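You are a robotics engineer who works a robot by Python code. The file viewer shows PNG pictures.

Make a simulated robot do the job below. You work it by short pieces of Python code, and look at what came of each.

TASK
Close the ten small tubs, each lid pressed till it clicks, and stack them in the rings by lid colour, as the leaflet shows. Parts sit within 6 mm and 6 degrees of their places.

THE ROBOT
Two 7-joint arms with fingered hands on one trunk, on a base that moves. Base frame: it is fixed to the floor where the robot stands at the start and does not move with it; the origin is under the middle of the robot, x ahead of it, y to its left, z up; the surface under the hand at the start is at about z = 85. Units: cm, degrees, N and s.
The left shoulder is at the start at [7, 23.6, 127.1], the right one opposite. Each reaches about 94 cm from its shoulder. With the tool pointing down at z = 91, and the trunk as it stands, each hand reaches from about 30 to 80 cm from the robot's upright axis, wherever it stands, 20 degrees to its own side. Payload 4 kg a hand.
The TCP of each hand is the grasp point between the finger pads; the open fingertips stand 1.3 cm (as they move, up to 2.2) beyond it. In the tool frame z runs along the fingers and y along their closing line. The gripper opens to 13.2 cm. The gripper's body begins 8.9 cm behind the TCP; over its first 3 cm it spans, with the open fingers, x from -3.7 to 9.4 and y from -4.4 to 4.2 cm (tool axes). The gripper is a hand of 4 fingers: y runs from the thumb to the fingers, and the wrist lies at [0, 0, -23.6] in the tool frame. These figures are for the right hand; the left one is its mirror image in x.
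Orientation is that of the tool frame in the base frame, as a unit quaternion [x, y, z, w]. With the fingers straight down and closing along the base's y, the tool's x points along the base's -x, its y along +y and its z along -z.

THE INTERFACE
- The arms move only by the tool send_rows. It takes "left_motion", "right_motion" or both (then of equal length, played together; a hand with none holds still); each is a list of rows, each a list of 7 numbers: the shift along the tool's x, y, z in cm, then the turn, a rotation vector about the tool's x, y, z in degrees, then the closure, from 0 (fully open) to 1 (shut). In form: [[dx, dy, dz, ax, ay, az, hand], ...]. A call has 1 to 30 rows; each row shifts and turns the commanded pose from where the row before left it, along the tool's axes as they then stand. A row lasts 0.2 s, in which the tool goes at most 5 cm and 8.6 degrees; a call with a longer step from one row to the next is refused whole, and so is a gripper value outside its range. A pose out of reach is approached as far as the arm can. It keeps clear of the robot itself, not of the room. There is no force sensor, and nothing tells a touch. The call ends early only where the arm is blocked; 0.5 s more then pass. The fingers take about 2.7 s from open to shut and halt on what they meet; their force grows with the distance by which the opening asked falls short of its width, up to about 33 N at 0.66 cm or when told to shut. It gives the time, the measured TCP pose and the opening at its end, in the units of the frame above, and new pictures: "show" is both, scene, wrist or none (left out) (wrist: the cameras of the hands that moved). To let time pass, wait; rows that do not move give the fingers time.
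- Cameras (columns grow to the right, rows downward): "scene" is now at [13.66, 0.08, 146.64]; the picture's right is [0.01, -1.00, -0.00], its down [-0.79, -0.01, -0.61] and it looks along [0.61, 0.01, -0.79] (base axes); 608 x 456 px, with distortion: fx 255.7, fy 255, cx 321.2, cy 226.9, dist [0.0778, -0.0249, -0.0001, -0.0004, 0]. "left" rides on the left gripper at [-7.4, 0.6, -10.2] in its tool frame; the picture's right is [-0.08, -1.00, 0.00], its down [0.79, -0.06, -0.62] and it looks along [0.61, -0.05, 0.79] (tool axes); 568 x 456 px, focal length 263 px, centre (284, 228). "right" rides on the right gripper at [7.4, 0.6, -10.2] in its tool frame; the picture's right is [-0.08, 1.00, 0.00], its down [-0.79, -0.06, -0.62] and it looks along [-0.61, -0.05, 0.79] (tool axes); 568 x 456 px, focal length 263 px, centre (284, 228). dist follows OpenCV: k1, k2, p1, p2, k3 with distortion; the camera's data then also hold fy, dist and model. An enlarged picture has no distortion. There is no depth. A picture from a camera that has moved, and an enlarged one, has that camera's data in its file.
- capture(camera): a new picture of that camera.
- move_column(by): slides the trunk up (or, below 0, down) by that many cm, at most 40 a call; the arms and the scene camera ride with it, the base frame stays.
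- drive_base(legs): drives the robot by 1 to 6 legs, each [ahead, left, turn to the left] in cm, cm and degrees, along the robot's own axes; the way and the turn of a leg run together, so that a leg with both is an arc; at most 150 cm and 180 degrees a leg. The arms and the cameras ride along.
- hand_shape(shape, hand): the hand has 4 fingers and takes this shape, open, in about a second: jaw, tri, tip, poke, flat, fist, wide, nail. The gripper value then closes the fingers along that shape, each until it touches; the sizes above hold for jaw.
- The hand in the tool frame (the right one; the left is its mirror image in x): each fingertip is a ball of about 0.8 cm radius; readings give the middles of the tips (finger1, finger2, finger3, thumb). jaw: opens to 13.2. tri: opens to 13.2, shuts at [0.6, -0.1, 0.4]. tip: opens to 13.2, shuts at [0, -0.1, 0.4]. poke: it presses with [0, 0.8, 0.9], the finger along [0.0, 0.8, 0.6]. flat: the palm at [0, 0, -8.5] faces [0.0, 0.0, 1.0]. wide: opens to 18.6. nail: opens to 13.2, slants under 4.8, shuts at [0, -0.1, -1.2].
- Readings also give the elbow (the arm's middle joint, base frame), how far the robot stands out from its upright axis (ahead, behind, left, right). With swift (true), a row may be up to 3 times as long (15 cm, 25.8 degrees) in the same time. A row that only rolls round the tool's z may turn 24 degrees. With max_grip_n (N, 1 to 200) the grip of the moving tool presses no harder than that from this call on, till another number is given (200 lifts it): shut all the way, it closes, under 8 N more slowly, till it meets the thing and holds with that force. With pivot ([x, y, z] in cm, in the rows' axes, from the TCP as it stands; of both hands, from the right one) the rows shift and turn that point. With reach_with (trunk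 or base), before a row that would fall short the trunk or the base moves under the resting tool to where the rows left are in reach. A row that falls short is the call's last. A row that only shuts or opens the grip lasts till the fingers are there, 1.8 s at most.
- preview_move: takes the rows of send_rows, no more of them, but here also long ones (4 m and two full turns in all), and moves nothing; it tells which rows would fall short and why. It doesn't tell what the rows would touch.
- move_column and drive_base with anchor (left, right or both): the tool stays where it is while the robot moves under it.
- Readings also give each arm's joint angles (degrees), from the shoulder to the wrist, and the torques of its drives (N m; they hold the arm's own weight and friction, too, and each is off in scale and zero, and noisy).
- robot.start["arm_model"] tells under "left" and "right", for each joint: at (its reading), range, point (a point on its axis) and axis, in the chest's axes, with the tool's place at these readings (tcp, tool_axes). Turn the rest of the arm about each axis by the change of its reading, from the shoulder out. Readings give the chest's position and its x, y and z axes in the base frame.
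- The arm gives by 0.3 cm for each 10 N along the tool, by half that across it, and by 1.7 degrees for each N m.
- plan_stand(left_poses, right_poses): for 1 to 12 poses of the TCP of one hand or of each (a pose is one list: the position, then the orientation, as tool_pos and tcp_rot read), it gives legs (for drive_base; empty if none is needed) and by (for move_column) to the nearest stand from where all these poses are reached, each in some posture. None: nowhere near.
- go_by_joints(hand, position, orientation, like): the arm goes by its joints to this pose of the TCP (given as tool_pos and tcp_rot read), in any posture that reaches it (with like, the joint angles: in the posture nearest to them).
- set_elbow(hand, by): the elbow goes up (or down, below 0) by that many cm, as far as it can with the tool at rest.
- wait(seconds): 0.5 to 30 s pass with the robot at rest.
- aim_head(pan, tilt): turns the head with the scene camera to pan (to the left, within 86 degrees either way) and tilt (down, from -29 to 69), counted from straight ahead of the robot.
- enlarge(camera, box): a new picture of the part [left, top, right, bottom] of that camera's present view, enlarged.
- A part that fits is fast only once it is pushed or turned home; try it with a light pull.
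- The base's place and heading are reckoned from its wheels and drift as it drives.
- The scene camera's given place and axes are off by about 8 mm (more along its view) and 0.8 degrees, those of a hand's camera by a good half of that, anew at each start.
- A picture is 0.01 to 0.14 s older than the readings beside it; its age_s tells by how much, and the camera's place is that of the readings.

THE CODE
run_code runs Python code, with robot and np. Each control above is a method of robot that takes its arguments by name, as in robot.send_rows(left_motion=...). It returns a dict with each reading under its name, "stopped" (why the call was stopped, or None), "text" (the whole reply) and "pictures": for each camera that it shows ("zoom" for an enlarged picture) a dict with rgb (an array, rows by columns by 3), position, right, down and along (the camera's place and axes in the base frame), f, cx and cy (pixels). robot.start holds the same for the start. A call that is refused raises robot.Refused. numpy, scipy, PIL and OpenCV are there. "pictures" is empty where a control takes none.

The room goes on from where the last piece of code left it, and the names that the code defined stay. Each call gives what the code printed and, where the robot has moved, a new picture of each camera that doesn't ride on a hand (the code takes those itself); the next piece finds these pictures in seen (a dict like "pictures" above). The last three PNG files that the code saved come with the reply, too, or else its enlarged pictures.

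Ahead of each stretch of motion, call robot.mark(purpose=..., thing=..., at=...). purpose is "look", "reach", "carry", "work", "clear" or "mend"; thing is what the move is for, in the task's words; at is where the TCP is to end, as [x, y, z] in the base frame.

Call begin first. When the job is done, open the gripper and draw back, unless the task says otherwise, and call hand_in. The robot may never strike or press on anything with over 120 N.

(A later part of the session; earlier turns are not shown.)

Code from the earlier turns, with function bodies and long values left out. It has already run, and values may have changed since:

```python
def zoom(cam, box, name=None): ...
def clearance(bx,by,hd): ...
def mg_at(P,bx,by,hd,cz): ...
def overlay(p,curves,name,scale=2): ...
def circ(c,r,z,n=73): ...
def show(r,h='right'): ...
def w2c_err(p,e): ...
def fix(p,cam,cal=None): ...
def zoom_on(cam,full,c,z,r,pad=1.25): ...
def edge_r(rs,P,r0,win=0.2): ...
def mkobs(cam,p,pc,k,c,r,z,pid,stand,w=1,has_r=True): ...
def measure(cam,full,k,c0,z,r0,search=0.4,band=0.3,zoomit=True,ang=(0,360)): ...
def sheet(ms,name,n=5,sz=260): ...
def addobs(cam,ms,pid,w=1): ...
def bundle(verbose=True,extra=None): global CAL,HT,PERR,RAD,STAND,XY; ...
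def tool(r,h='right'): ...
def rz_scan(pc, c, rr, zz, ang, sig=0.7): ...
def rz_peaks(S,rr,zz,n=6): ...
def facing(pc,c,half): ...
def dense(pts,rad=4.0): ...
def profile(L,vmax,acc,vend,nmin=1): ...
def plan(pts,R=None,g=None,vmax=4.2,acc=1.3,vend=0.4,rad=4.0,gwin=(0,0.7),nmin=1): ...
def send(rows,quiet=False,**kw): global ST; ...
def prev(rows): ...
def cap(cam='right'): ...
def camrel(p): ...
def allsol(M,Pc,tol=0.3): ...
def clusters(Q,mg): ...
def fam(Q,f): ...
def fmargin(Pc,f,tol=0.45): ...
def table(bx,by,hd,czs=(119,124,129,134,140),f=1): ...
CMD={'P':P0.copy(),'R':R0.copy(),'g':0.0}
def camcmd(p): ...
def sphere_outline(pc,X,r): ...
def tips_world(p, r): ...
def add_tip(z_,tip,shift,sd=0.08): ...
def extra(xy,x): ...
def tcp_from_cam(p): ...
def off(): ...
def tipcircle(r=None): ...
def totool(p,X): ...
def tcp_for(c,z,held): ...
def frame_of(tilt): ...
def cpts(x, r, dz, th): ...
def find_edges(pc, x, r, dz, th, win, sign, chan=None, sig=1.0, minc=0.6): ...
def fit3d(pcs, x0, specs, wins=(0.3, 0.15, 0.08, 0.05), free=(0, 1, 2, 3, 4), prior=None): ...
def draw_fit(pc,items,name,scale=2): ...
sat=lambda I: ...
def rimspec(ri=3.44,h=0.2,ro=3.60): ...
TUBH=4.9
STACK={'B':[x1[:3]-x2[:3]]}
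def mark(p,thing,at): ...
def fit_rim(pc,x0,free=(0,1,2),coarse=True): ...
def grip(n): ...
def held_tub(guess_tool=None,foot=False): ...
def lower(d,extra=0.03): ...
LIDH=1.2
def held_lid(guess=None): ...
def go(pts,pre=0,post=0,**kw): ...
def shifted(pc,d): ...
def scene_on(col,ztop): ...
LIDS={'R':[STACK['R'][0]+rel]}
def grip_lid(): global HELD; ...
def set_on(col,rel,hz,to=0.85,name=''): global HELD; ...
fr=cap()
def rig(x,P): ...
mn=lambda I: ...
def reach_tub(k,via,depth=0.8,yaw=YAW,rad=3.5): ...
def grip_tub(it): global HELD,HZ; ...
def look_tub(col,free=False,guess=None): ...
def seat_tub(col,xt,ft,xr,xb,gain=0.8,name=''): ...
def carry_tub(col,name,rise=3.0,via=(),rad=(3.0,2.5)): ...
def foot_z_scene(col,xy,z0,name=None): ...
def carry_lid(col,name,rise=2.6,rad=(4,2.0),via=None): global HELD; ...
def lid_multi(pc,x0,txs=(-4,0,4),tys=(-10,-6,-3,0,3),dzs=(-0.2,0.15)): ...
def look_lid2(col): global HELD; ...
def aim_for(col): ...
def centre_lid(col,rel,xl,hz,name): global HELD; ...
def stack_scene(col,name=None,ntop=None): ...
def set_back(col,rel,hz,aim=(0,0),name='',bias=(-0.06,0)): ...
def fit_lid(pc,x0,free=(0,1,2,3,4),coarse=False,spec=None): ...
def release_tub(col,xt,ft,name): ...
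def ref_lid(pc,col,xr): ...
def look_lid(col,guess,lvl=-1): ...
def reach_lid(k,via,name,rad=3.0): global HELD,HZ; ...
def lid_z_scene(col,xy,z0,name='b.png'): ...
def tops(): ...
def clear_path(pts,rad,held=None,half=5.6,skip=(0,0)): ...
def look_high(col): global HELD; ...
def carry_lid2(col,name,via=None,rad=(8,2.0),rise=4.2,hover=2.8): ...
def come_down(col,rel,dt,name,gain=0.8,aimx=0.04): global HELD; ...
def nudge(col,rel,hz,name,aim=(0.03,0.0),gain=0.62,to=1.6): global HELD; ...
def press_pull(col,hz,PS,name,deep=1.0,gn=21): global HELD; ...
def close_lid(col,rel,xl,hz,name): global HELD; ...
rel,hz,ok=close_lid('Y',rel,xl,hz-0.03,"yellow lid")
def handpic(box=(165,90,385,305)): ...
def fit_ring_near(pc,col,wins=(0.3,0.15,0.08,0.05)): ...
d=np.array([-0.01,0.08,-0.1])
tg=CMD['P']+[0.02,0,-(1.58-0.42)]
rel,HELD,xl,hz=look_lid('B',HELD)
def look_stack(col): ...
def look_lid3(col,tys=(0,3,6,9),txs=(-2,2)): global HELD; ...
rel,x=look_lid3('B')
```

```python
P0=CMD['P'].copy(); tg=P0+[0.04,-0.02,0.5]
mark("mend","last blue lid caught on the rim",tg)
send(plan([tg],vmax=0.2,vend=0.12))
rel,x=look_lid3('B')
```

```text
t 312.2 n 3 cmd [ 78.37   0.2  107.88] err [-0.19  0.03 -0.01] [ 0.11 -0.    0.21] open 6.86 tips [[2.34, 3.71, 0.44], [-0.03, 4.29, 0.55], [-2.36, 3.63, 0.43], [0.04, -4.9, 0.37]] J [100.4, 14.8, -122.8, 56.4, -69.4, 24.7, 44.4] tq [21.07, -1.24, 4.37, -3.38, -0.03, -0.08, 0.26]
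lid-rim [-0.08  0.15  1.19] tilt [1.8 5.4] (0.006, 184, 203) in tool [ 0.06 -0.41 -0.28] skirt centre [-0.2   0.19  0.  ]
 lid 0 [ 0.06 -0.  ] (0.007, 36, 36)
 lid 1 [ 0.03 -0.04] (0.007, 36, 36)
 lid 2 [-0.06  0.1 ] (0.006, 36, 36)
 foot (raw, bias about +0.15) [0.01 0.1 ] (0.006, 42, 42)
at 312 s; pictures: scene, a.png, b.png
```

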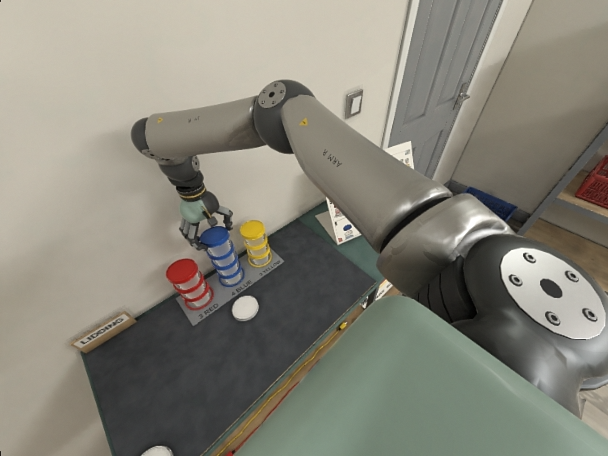

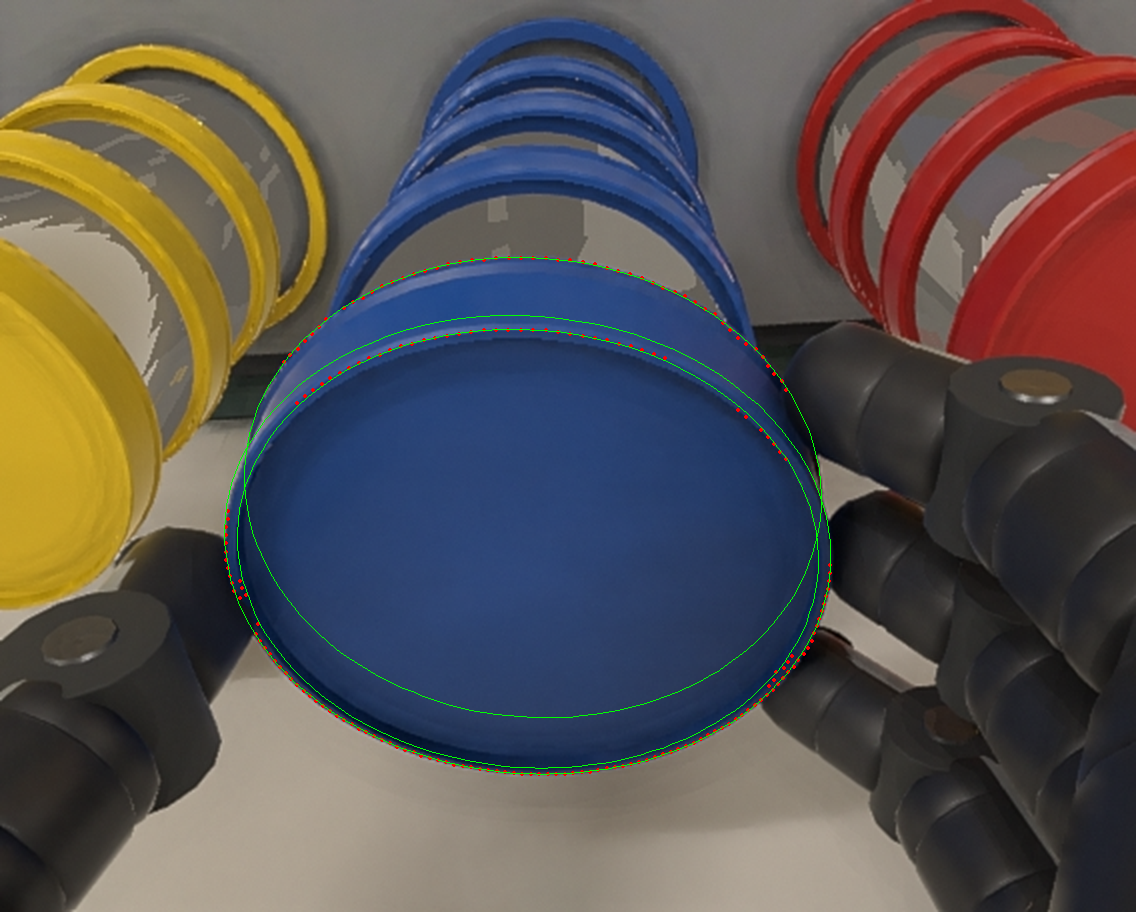

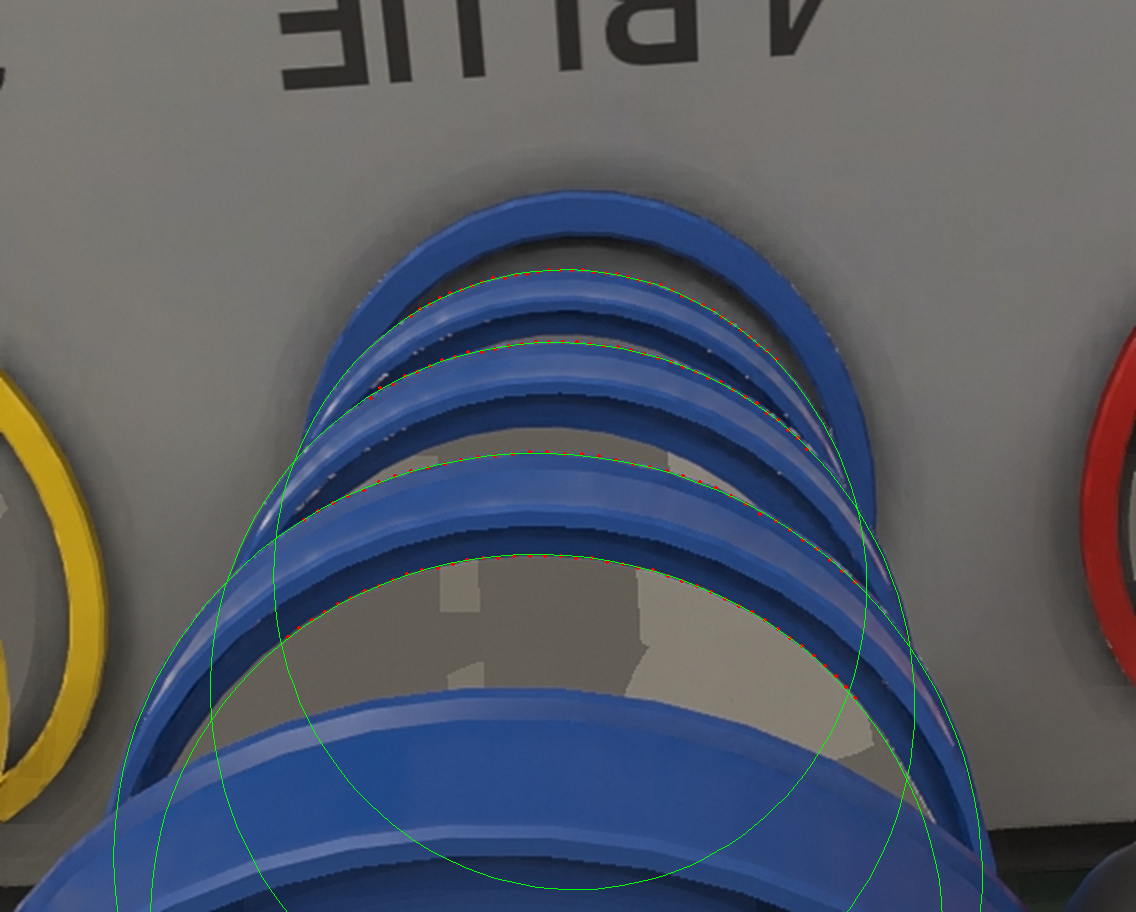

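```python
P0=CMD['P'].copy(); tg=P0+[0.0,-0.04,-0.7]
mark("mend","last blue lid onto the tub",tg)
send(plan([tg],vmax=0.18,vend=0.12))
rel,x=look_lid3('B',tys=(-2,0,2,4,6,9))
```

```text
t 313.2 n 4 cmd [ 78.37   0.16 107.18] err [-0.15 -0.15  0.11] [-0.12 -0.11  0.21] open 6.86 tips [[2.29, 3.62, 0.64], [-0.03, 4.29, 0.55], [-2.36, 3.63, 0.43], [0.04, -4.9, 0.37]] J [99.7, 14.7, -122.9, 55.8, -68.9, 24.3, 44.3] tq [19.11, -0.77, 4.17, -2.68, 0.14, 0.16, 0.26]
lid-rim [0.02 0.05 0.67] tilt [1.3 2.2] (0.007, 183, 196) in tool [ 0.08 -0.42 -0.28] skirt centre [-0.03  0.08 -0.52]
 lid 0 [0.07 0.  ] (0.005, 36, 36)
 lid 1 [ 0.09 -0.08] (0.009, 35, 36)
 lid 2 [ 0.13 -0.02] (0.004, 36, 36)
 foot (raw, bias about +0.15) [0.12 0.05] (0.006, 42, 42)
at 313 s; pictures: scene, a.png, b.png
```

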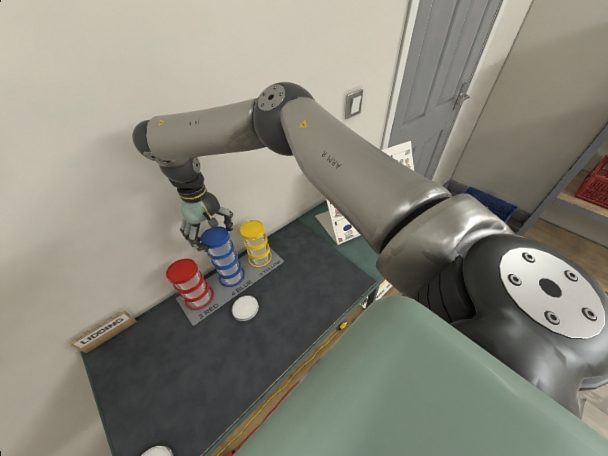

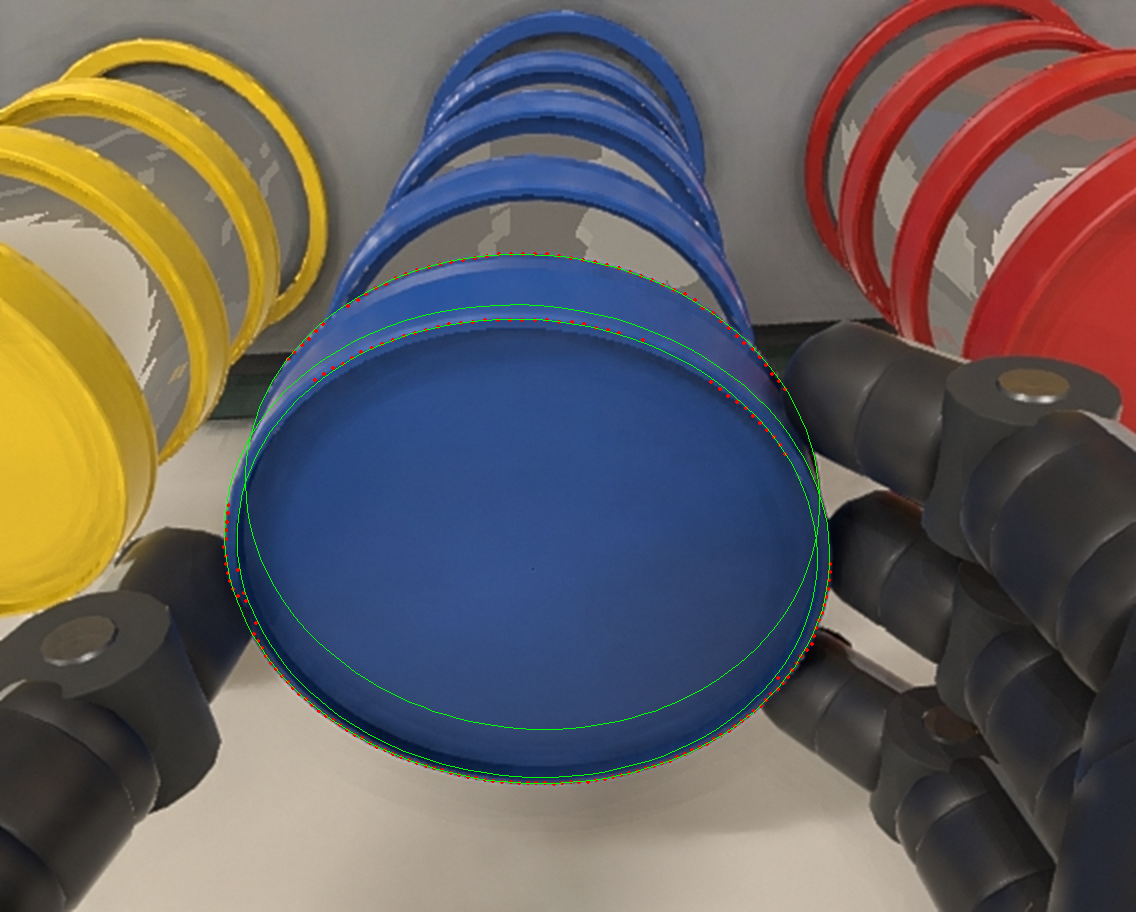

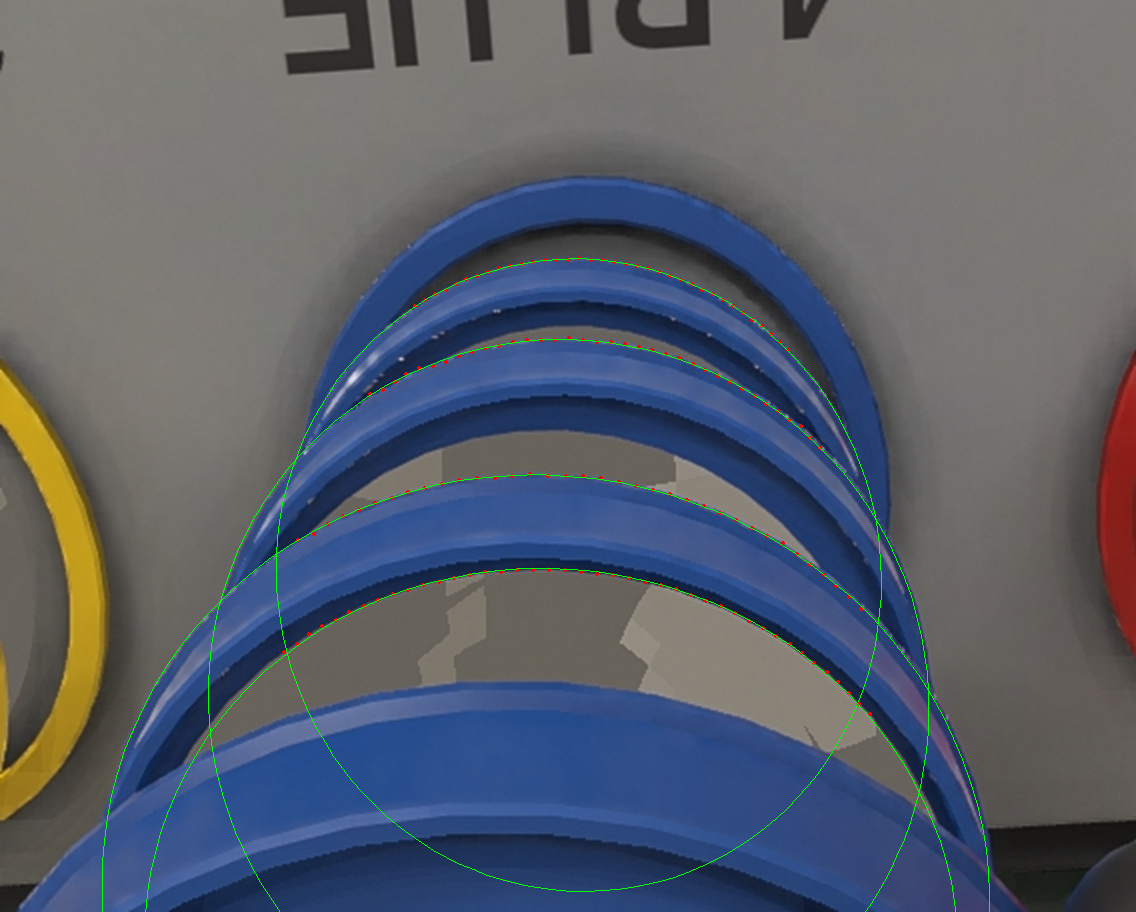

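```python
P0=CMD['P'].copy(); tg=P0+[0.0,-0.05,0.2]
mark("mend","take the last blue lid level and higher on its skirt",tg)
send([[0,0,0,0,0,0,0.37]]+plan([tg],g=0.37,vmax=0.3,gwin=(-1,0)),max_grip_n=8)
rel,it,xl,hz=look_lid('B',np.r_[0.08,-0.36,-0.1]); look_stack('B')
```

```text
t 315.1 n 2 cmd [ 78.37   0.11 107.38] err [-0.15 -0.14 -0.11] [0.   0.   0.21] open 8.37 tips [[2.29, 4.88, 0.56], [0.01, 4.85, 0.5], [-2.31, 4.98, 0.53], [0.09, -5.12, 0.29]] J [99.7, 14.6, -123.0, 55.7, -69.0, 24.5, 44.1] tq [21.26, -1.04, 4.78, -3.29, -0.01, -0.05, 0.28]
hand: lid-rim [-0.13  0.08  0.78] tilt [-0.1  0.1] in tool [ 0.23 -0.34 -0.4 ] (0.009, 193, 205) (0.012, 111, 111) lid below moved [ 0.06 -0.  ] (0.008, 38, 38) off [-0.09 -0.15 -0.06]
scene: lid top above rim (all, near, far) [0.61 0.6  0.61] ((0.01, 111, 114), np.float64(0.21))
 lid 0 [ 0.07 -0.01] (0.006, 36, 36)
 lid 1 [ 0.07 -0.08] (0.008, 36, 36)
 lid 2 [ 0.05 -0.01] (0.004, 36, 36)
 foot (raw, bias about +0.15) [0.03 0.07] (0.007, 42, 42)
at 315 s; pictures: scene, a.png, b.png
```

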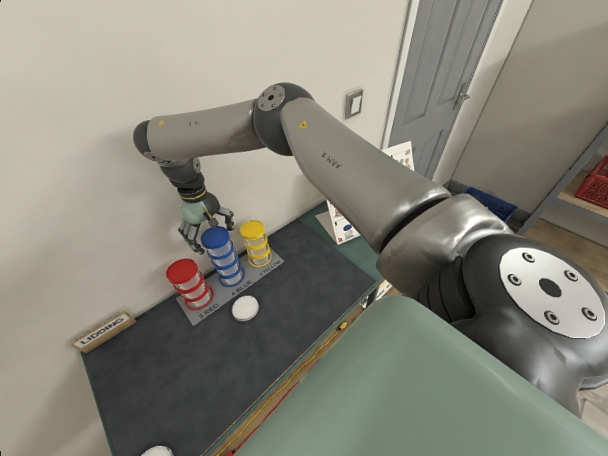

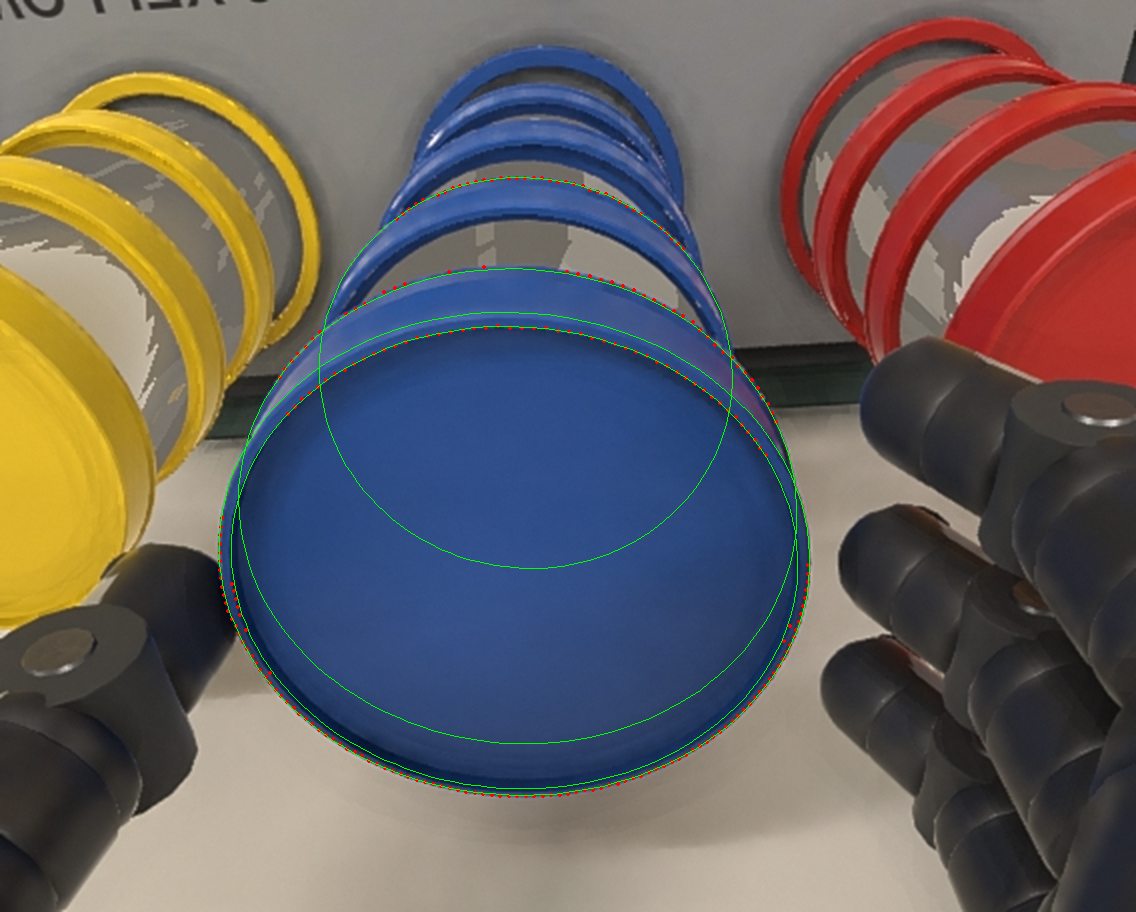

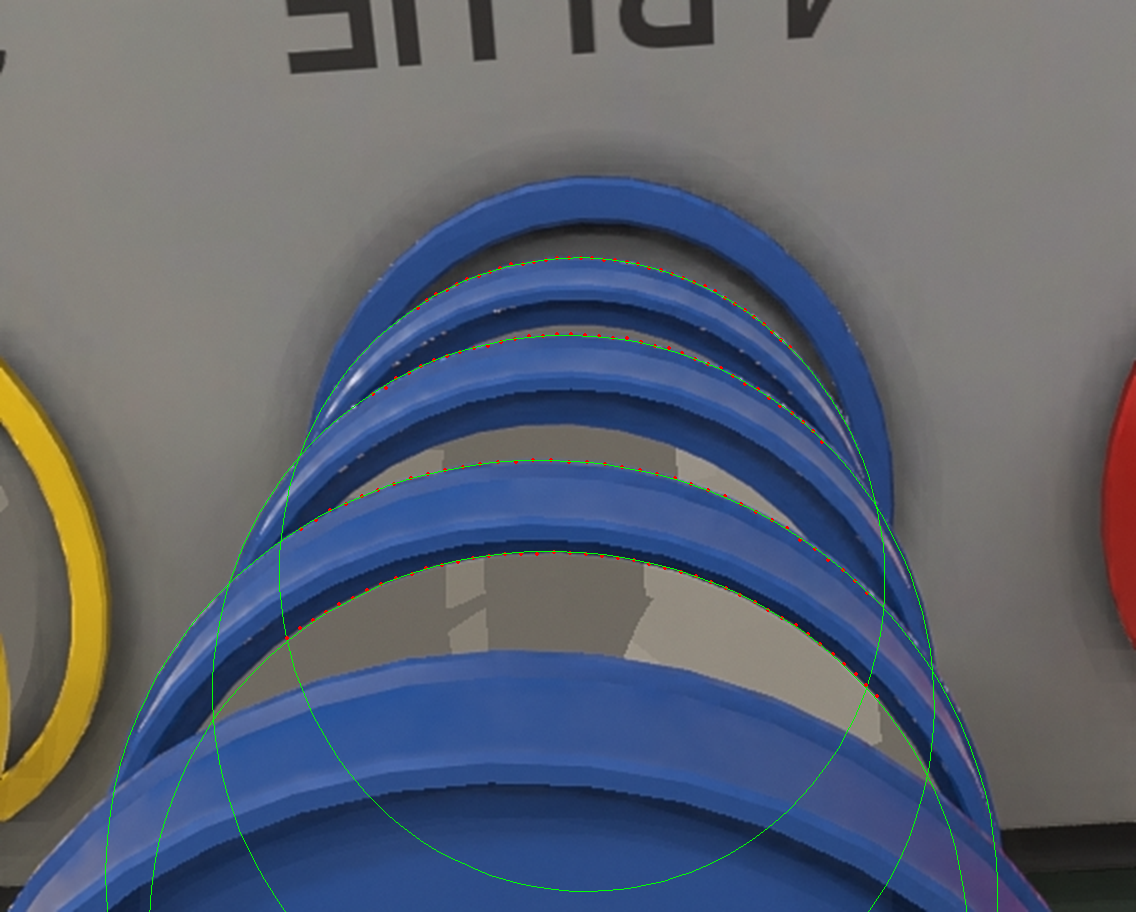

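```python
tg=CMD['P']+[-0.12,0.0,0.28]; mark("reach","last blue lid",tg)
send(plan([tg],vmax=0.3,nmin=1)+[[0,0,0,0,0,0,1.0]],max_grip_n=8)
rel,HELD,xl,hz=look_lid('B',np.r_[0.08,-0.33,-0.14]); look_stack('B')
```

```text
t 316.6 n 3 cmd [ 78.25   0.11 107.66] err [-0.01 -0.01  0.01] [0.   0.   0.21] open 7.08 tips [[2.35, 3.85, 0.53], [-0.07, 4.68, 0.48], [-2.34, 3.77, 0.51], [0.04, -4.96, 0.27]] J [100.1, 15.0, -122.7, 56.5, -69.3, 24.3, 44.4] tq [20.68, -1.28, 4.5, -3.8, 0.07, 0.06, 0.23]
hand: lid-rim [-0.16  0.08  0.79] tilt [0.3 0.1] in tool [ 0.1  -0.4  -0.04] (0.009, 196, 196) (0.012, 109, 109) lid below moved [ 0.04 -0.06] (0.006, 32, 38) off [-0.06  0.05  0.03]
scene: lid top above rim (all, near, far) [0.61 0.6  0.61] ((0.011, 109, 117), np.float64(0.23))
 lid 0 [ 0.06 -0.01] (0.005, 36, 36)
 lid 1 [ 0.06 -0.1 ] (0.006, 36, 36)
 lid 2 [ 0.03 -0.06] (0.004, 36, 36)
 foot (raw, bias about +0.15) [0.03 0.11] (0.009, 41, 42)
at 317 s; pictures: scene, a.png, b.png
```

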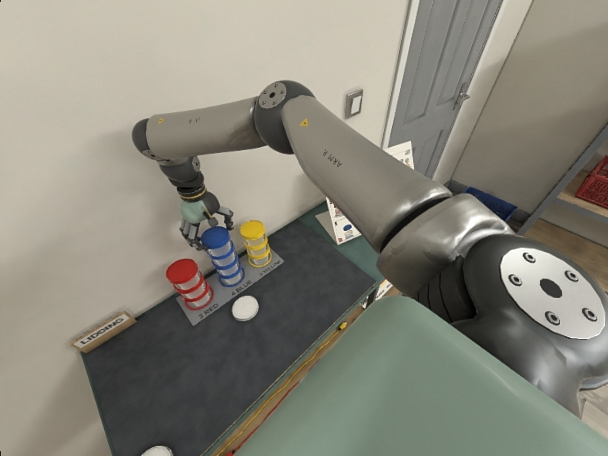

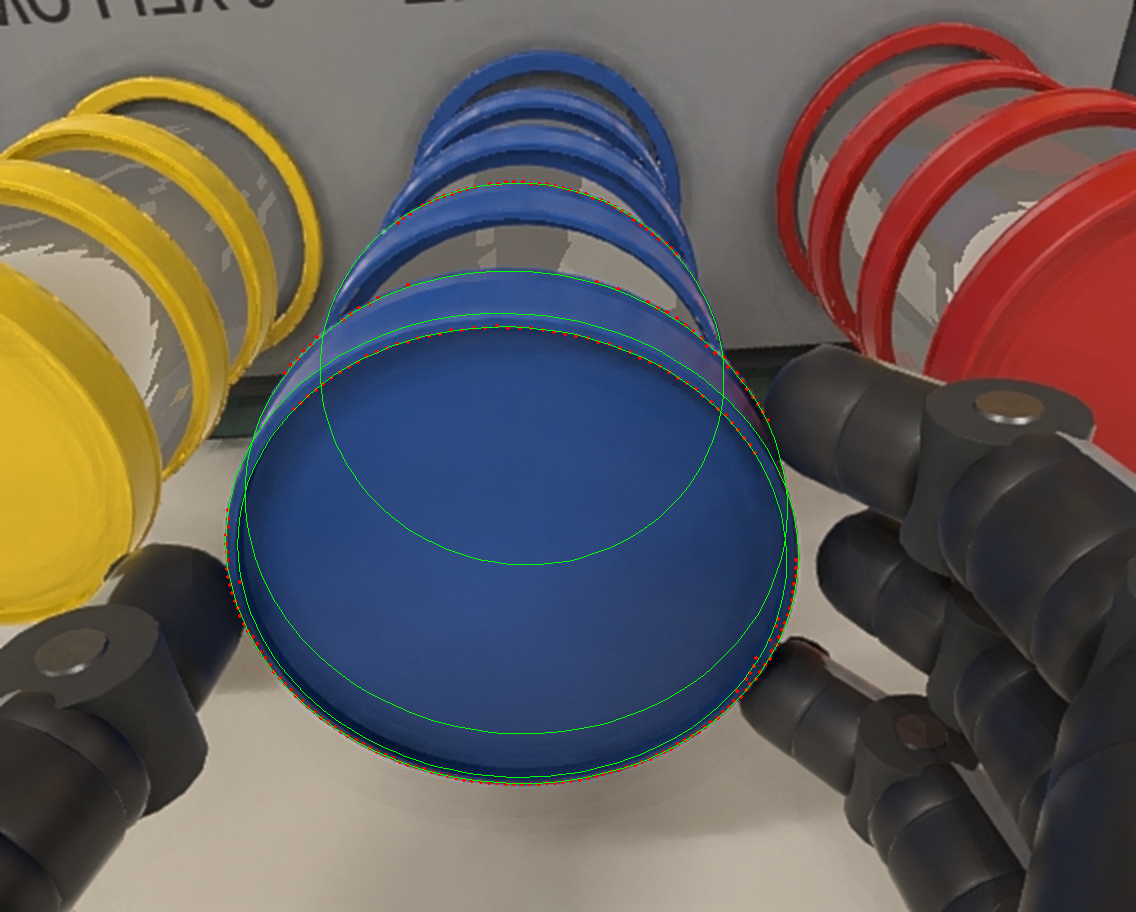

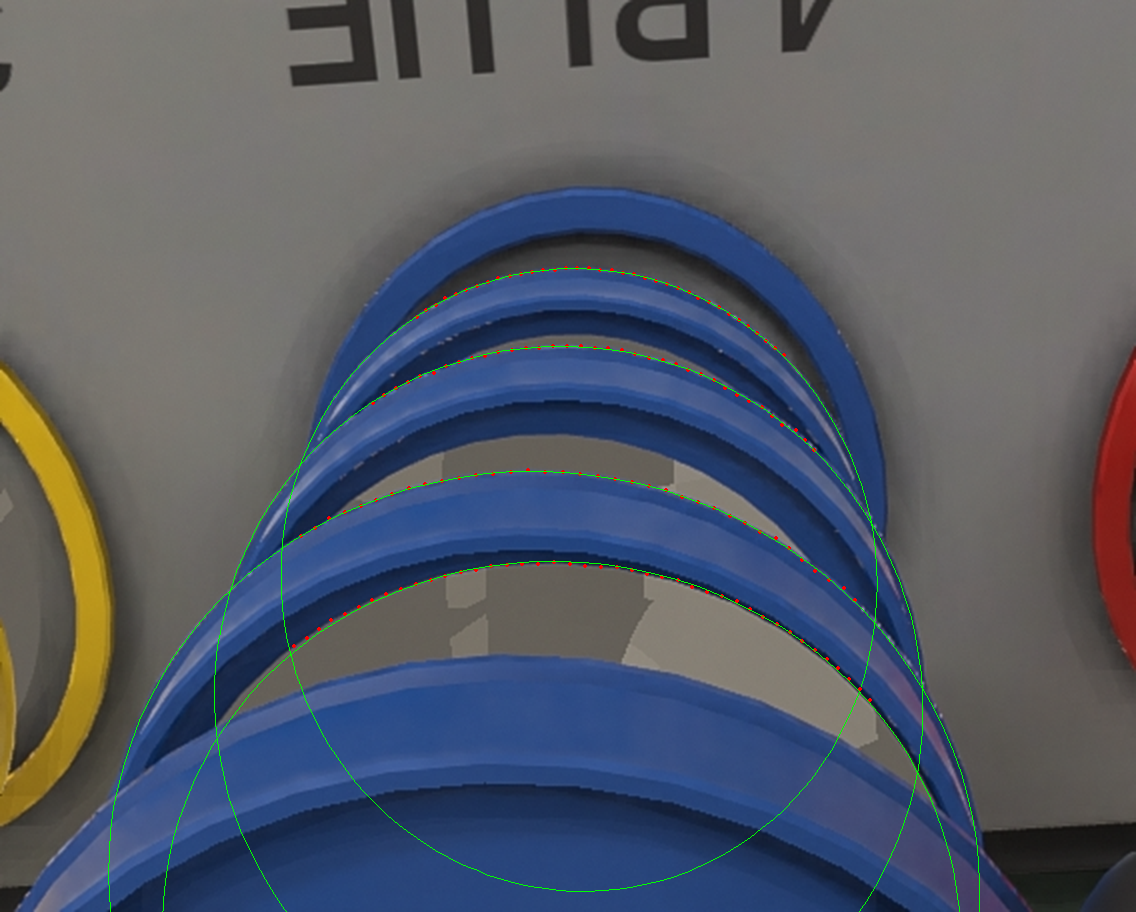

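```python
rel,hz,ok=press_pull('B',hz,CMD['P']-[0,0,0.08],"last blue lid",deep=1.05,gn=20); print(ok); look_stack('B')
```

```text
t 318.7 n 6 cmd [ 78.25   0.11 106.53] err [-0.02  0.02  0.66] [-0.01 -0.34  0.09] open 6.75 tips [[2.27, 3.7, 0.51], [0.0, 4.35, 0.46], [-2.32, 3.6, 0.42], [-0.05, -4.72, 0.27]] J [99.4, 14.6, -122.8, 55.3, -68.9, 24.2, 44.0] tq [13.95, -0.37, 2.5, -1.84, 0.16, -0.03, 0.25]
hand: lid-rim [-0.11  0.17  0.45] tilt [-0. -0.] in tool [ 0.1  -0.24 -0.13] (0.008, 187, 188) (0.011, 112, 112) lid below moved [0.04 0.01] (0.007, 35, 38) off [ 0.09 -0.02  0.73]
scene: lid top above rim (all, near, far) [0.41 0.41 0.4 ] ((0.012, 107, 110), np.float64(0.13))
foot pressed -4.66 (0.012, 42, 45)
t 320.0 n 3 cmd [ 78.25   0.11 108.18] err [-0.14 -0.16 -0.05] [-0.12 -0.11  0.21] open 6.75 tips [[2.27, 3.7, 0.51], [0.0, 4.35, 0.46], [-2.32, 3.6, 0.42], [-0.05, -4.72, 0.27]] J [100.6, 14.8, -123.9, 56.8, -68.5, 25.1, 44.9] tq [20.99, -1.34, 4.53, -4.02, 0.12, 0.18, 0.2]
hand: lid-rim [-0.1   0.06  1.01] tilt [0.1 0.1] in tool [ 0.09 -0.24 -0.05] (0.008, 181, 186) (0.011, 119, 119) lid below moved [ 0.07 -0.02] (0.008, 39, 39) off [-0.24 -0.09 -0.28]
scene: lid top above rim (all, near, far) [1.01 1.01 1.  ] ((0.012, 111, 115), np.float64(0.25))
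lid rose 0.6 foot rose 0.67 (0.014, 40, 44)
True
 lid 0 [ 0.07 -0.01] (0.005, 36, 36)
 lid 1 [ 0.08 -0.08] (0.011, 36, 36)
 lid 2 [ 0.06 -0.02] (0.007, 36, 36)
 foot (raw, bias about +0.15) [0.18 0.02] (0.01, 41, 42)
at 320 s; pictures: scene, a.png, c.png, b.png
```

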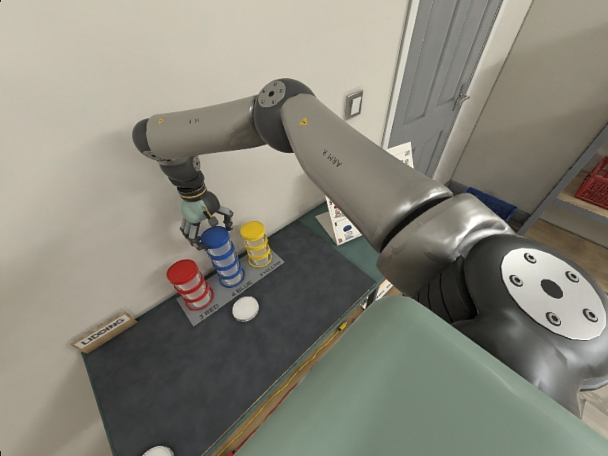

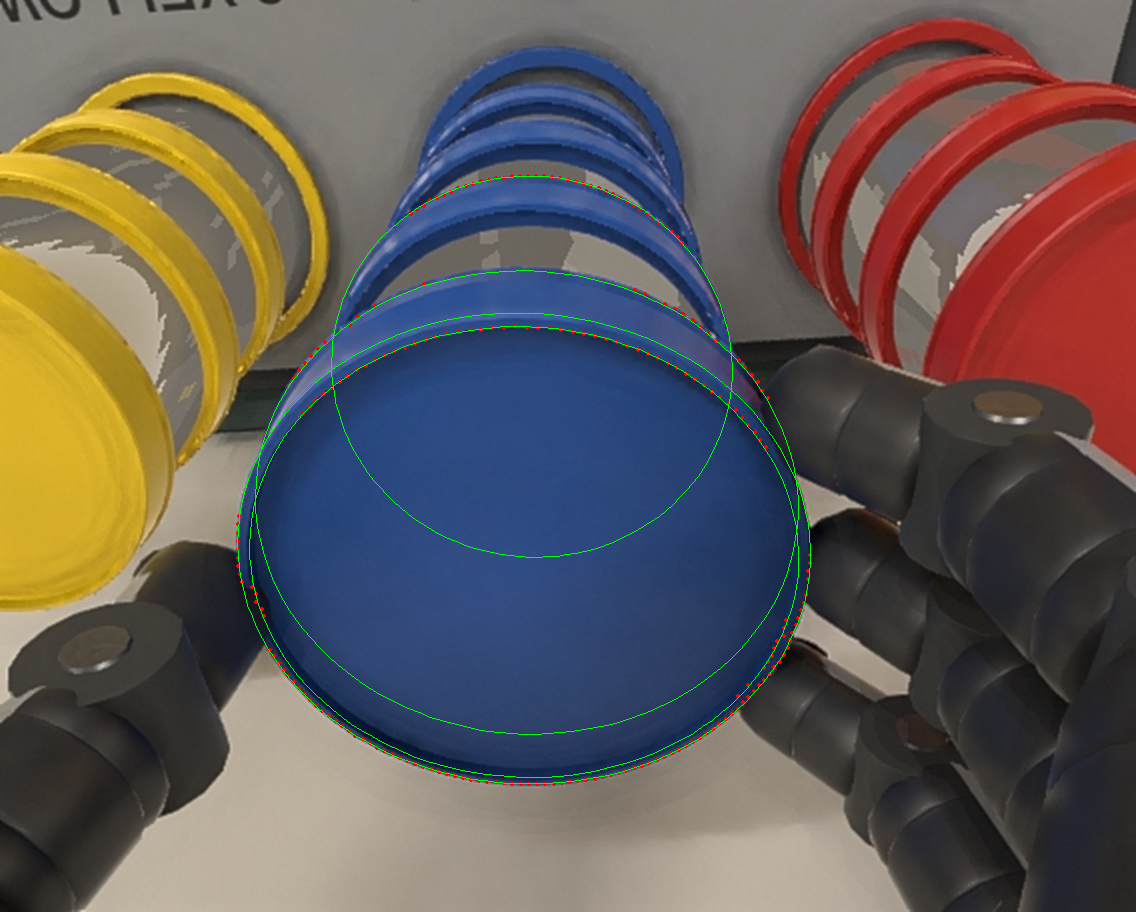

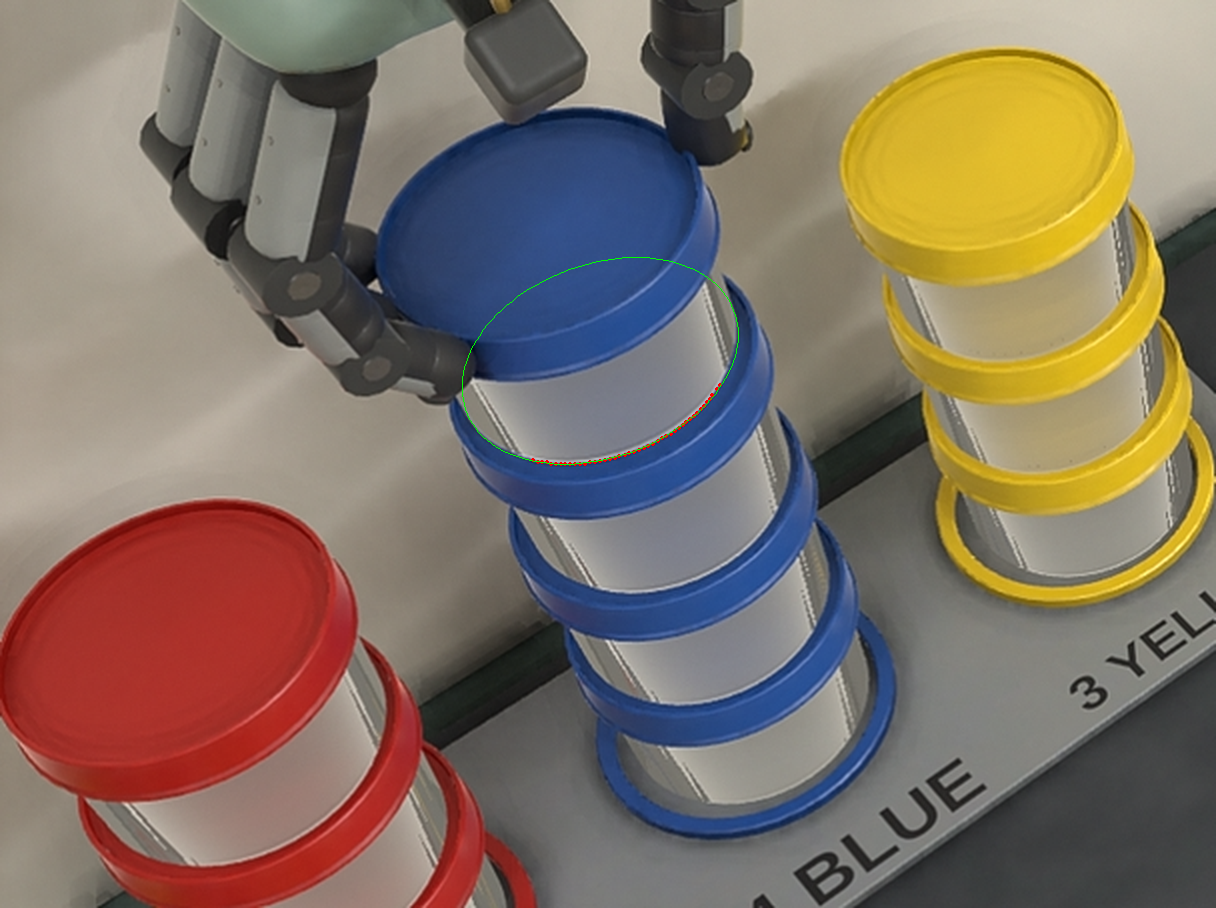

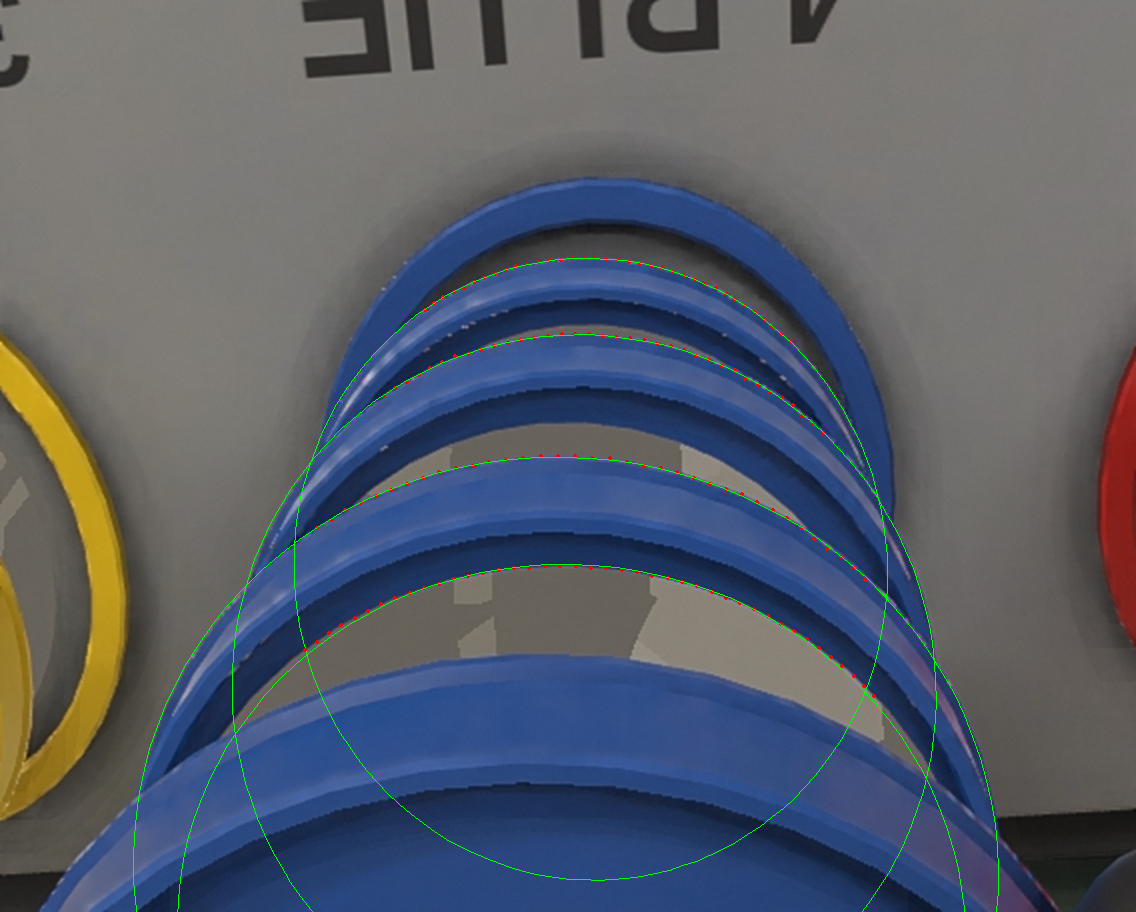

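```python
h=set_back('B',rel,hz,aim=(-0.07,-0.16),name="closed blue tub",bias=(-0.03,-0.02))
LIDS['B'][-1][2]=20.48
ps=stack_scene('B','c.png')
```

```text
set back by [ 0.07 -0.03 -0.63]
t 322.2 n 1 cmd [ 78.31   0.08 107.55] err [-0.1  -0.09 -0.14] [-0.   -0.11  0.21] open 9.3 tips [[2.29, 5.53, 0.49], [0.1, 5.46, 0.48], [-2.35, 5.49, 0.55], [-0.02, -5.72, 0.24]] J [100.0, 14.8, -123.9, 56.6, -68.1, 24.8, 45.0] tq [21.04, -0.89, 4.48, -4.06, 0.07, 0.1, 0.22]
hand: lid-rim [-0.14  0.13  0.58] tilt [-0.  -0.1] in tool [ 0.08 -0.25 -0.14] (0.005, 178, 183) (0.011, 113, 113) lid below moved [ 0.09 -0.02] (0.013, 37, 39) off [-0.12 -0.16 -0.17]
scene: lid top above rim (all, near, far) [0.43 0.43 0.44] ((0.009, 111, 115), np.float64(0.26))
closed at [-0.27 -0.08 20.54] height 0.43 tilt [-0.  -0.1]
B 0 z 5.23 xy at nominal z [0.03, -0.17] foot z 0.03 lid-foot 5.2 (0.008, 62, 68)
B 1 z 10.42 xy at nominal z [0.02, -0.17] foot z 5.19 lid-foot 5.23 (0.025, 45, 68)
B 2 z 15.62 xy at nominal z [0.13, -0.28] foot z 10.3 lid-foot 5.32 (0.012, 71, 75)
B near/far 20.73 20.74
B 3 z 20.73 xy at nominal z [-0.03, -0.16] foot z 15.52 lid-foot 5.21 (0.008, 125, 146)
at 322 s; pictures: scene, a.png, b.png, c.png
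```

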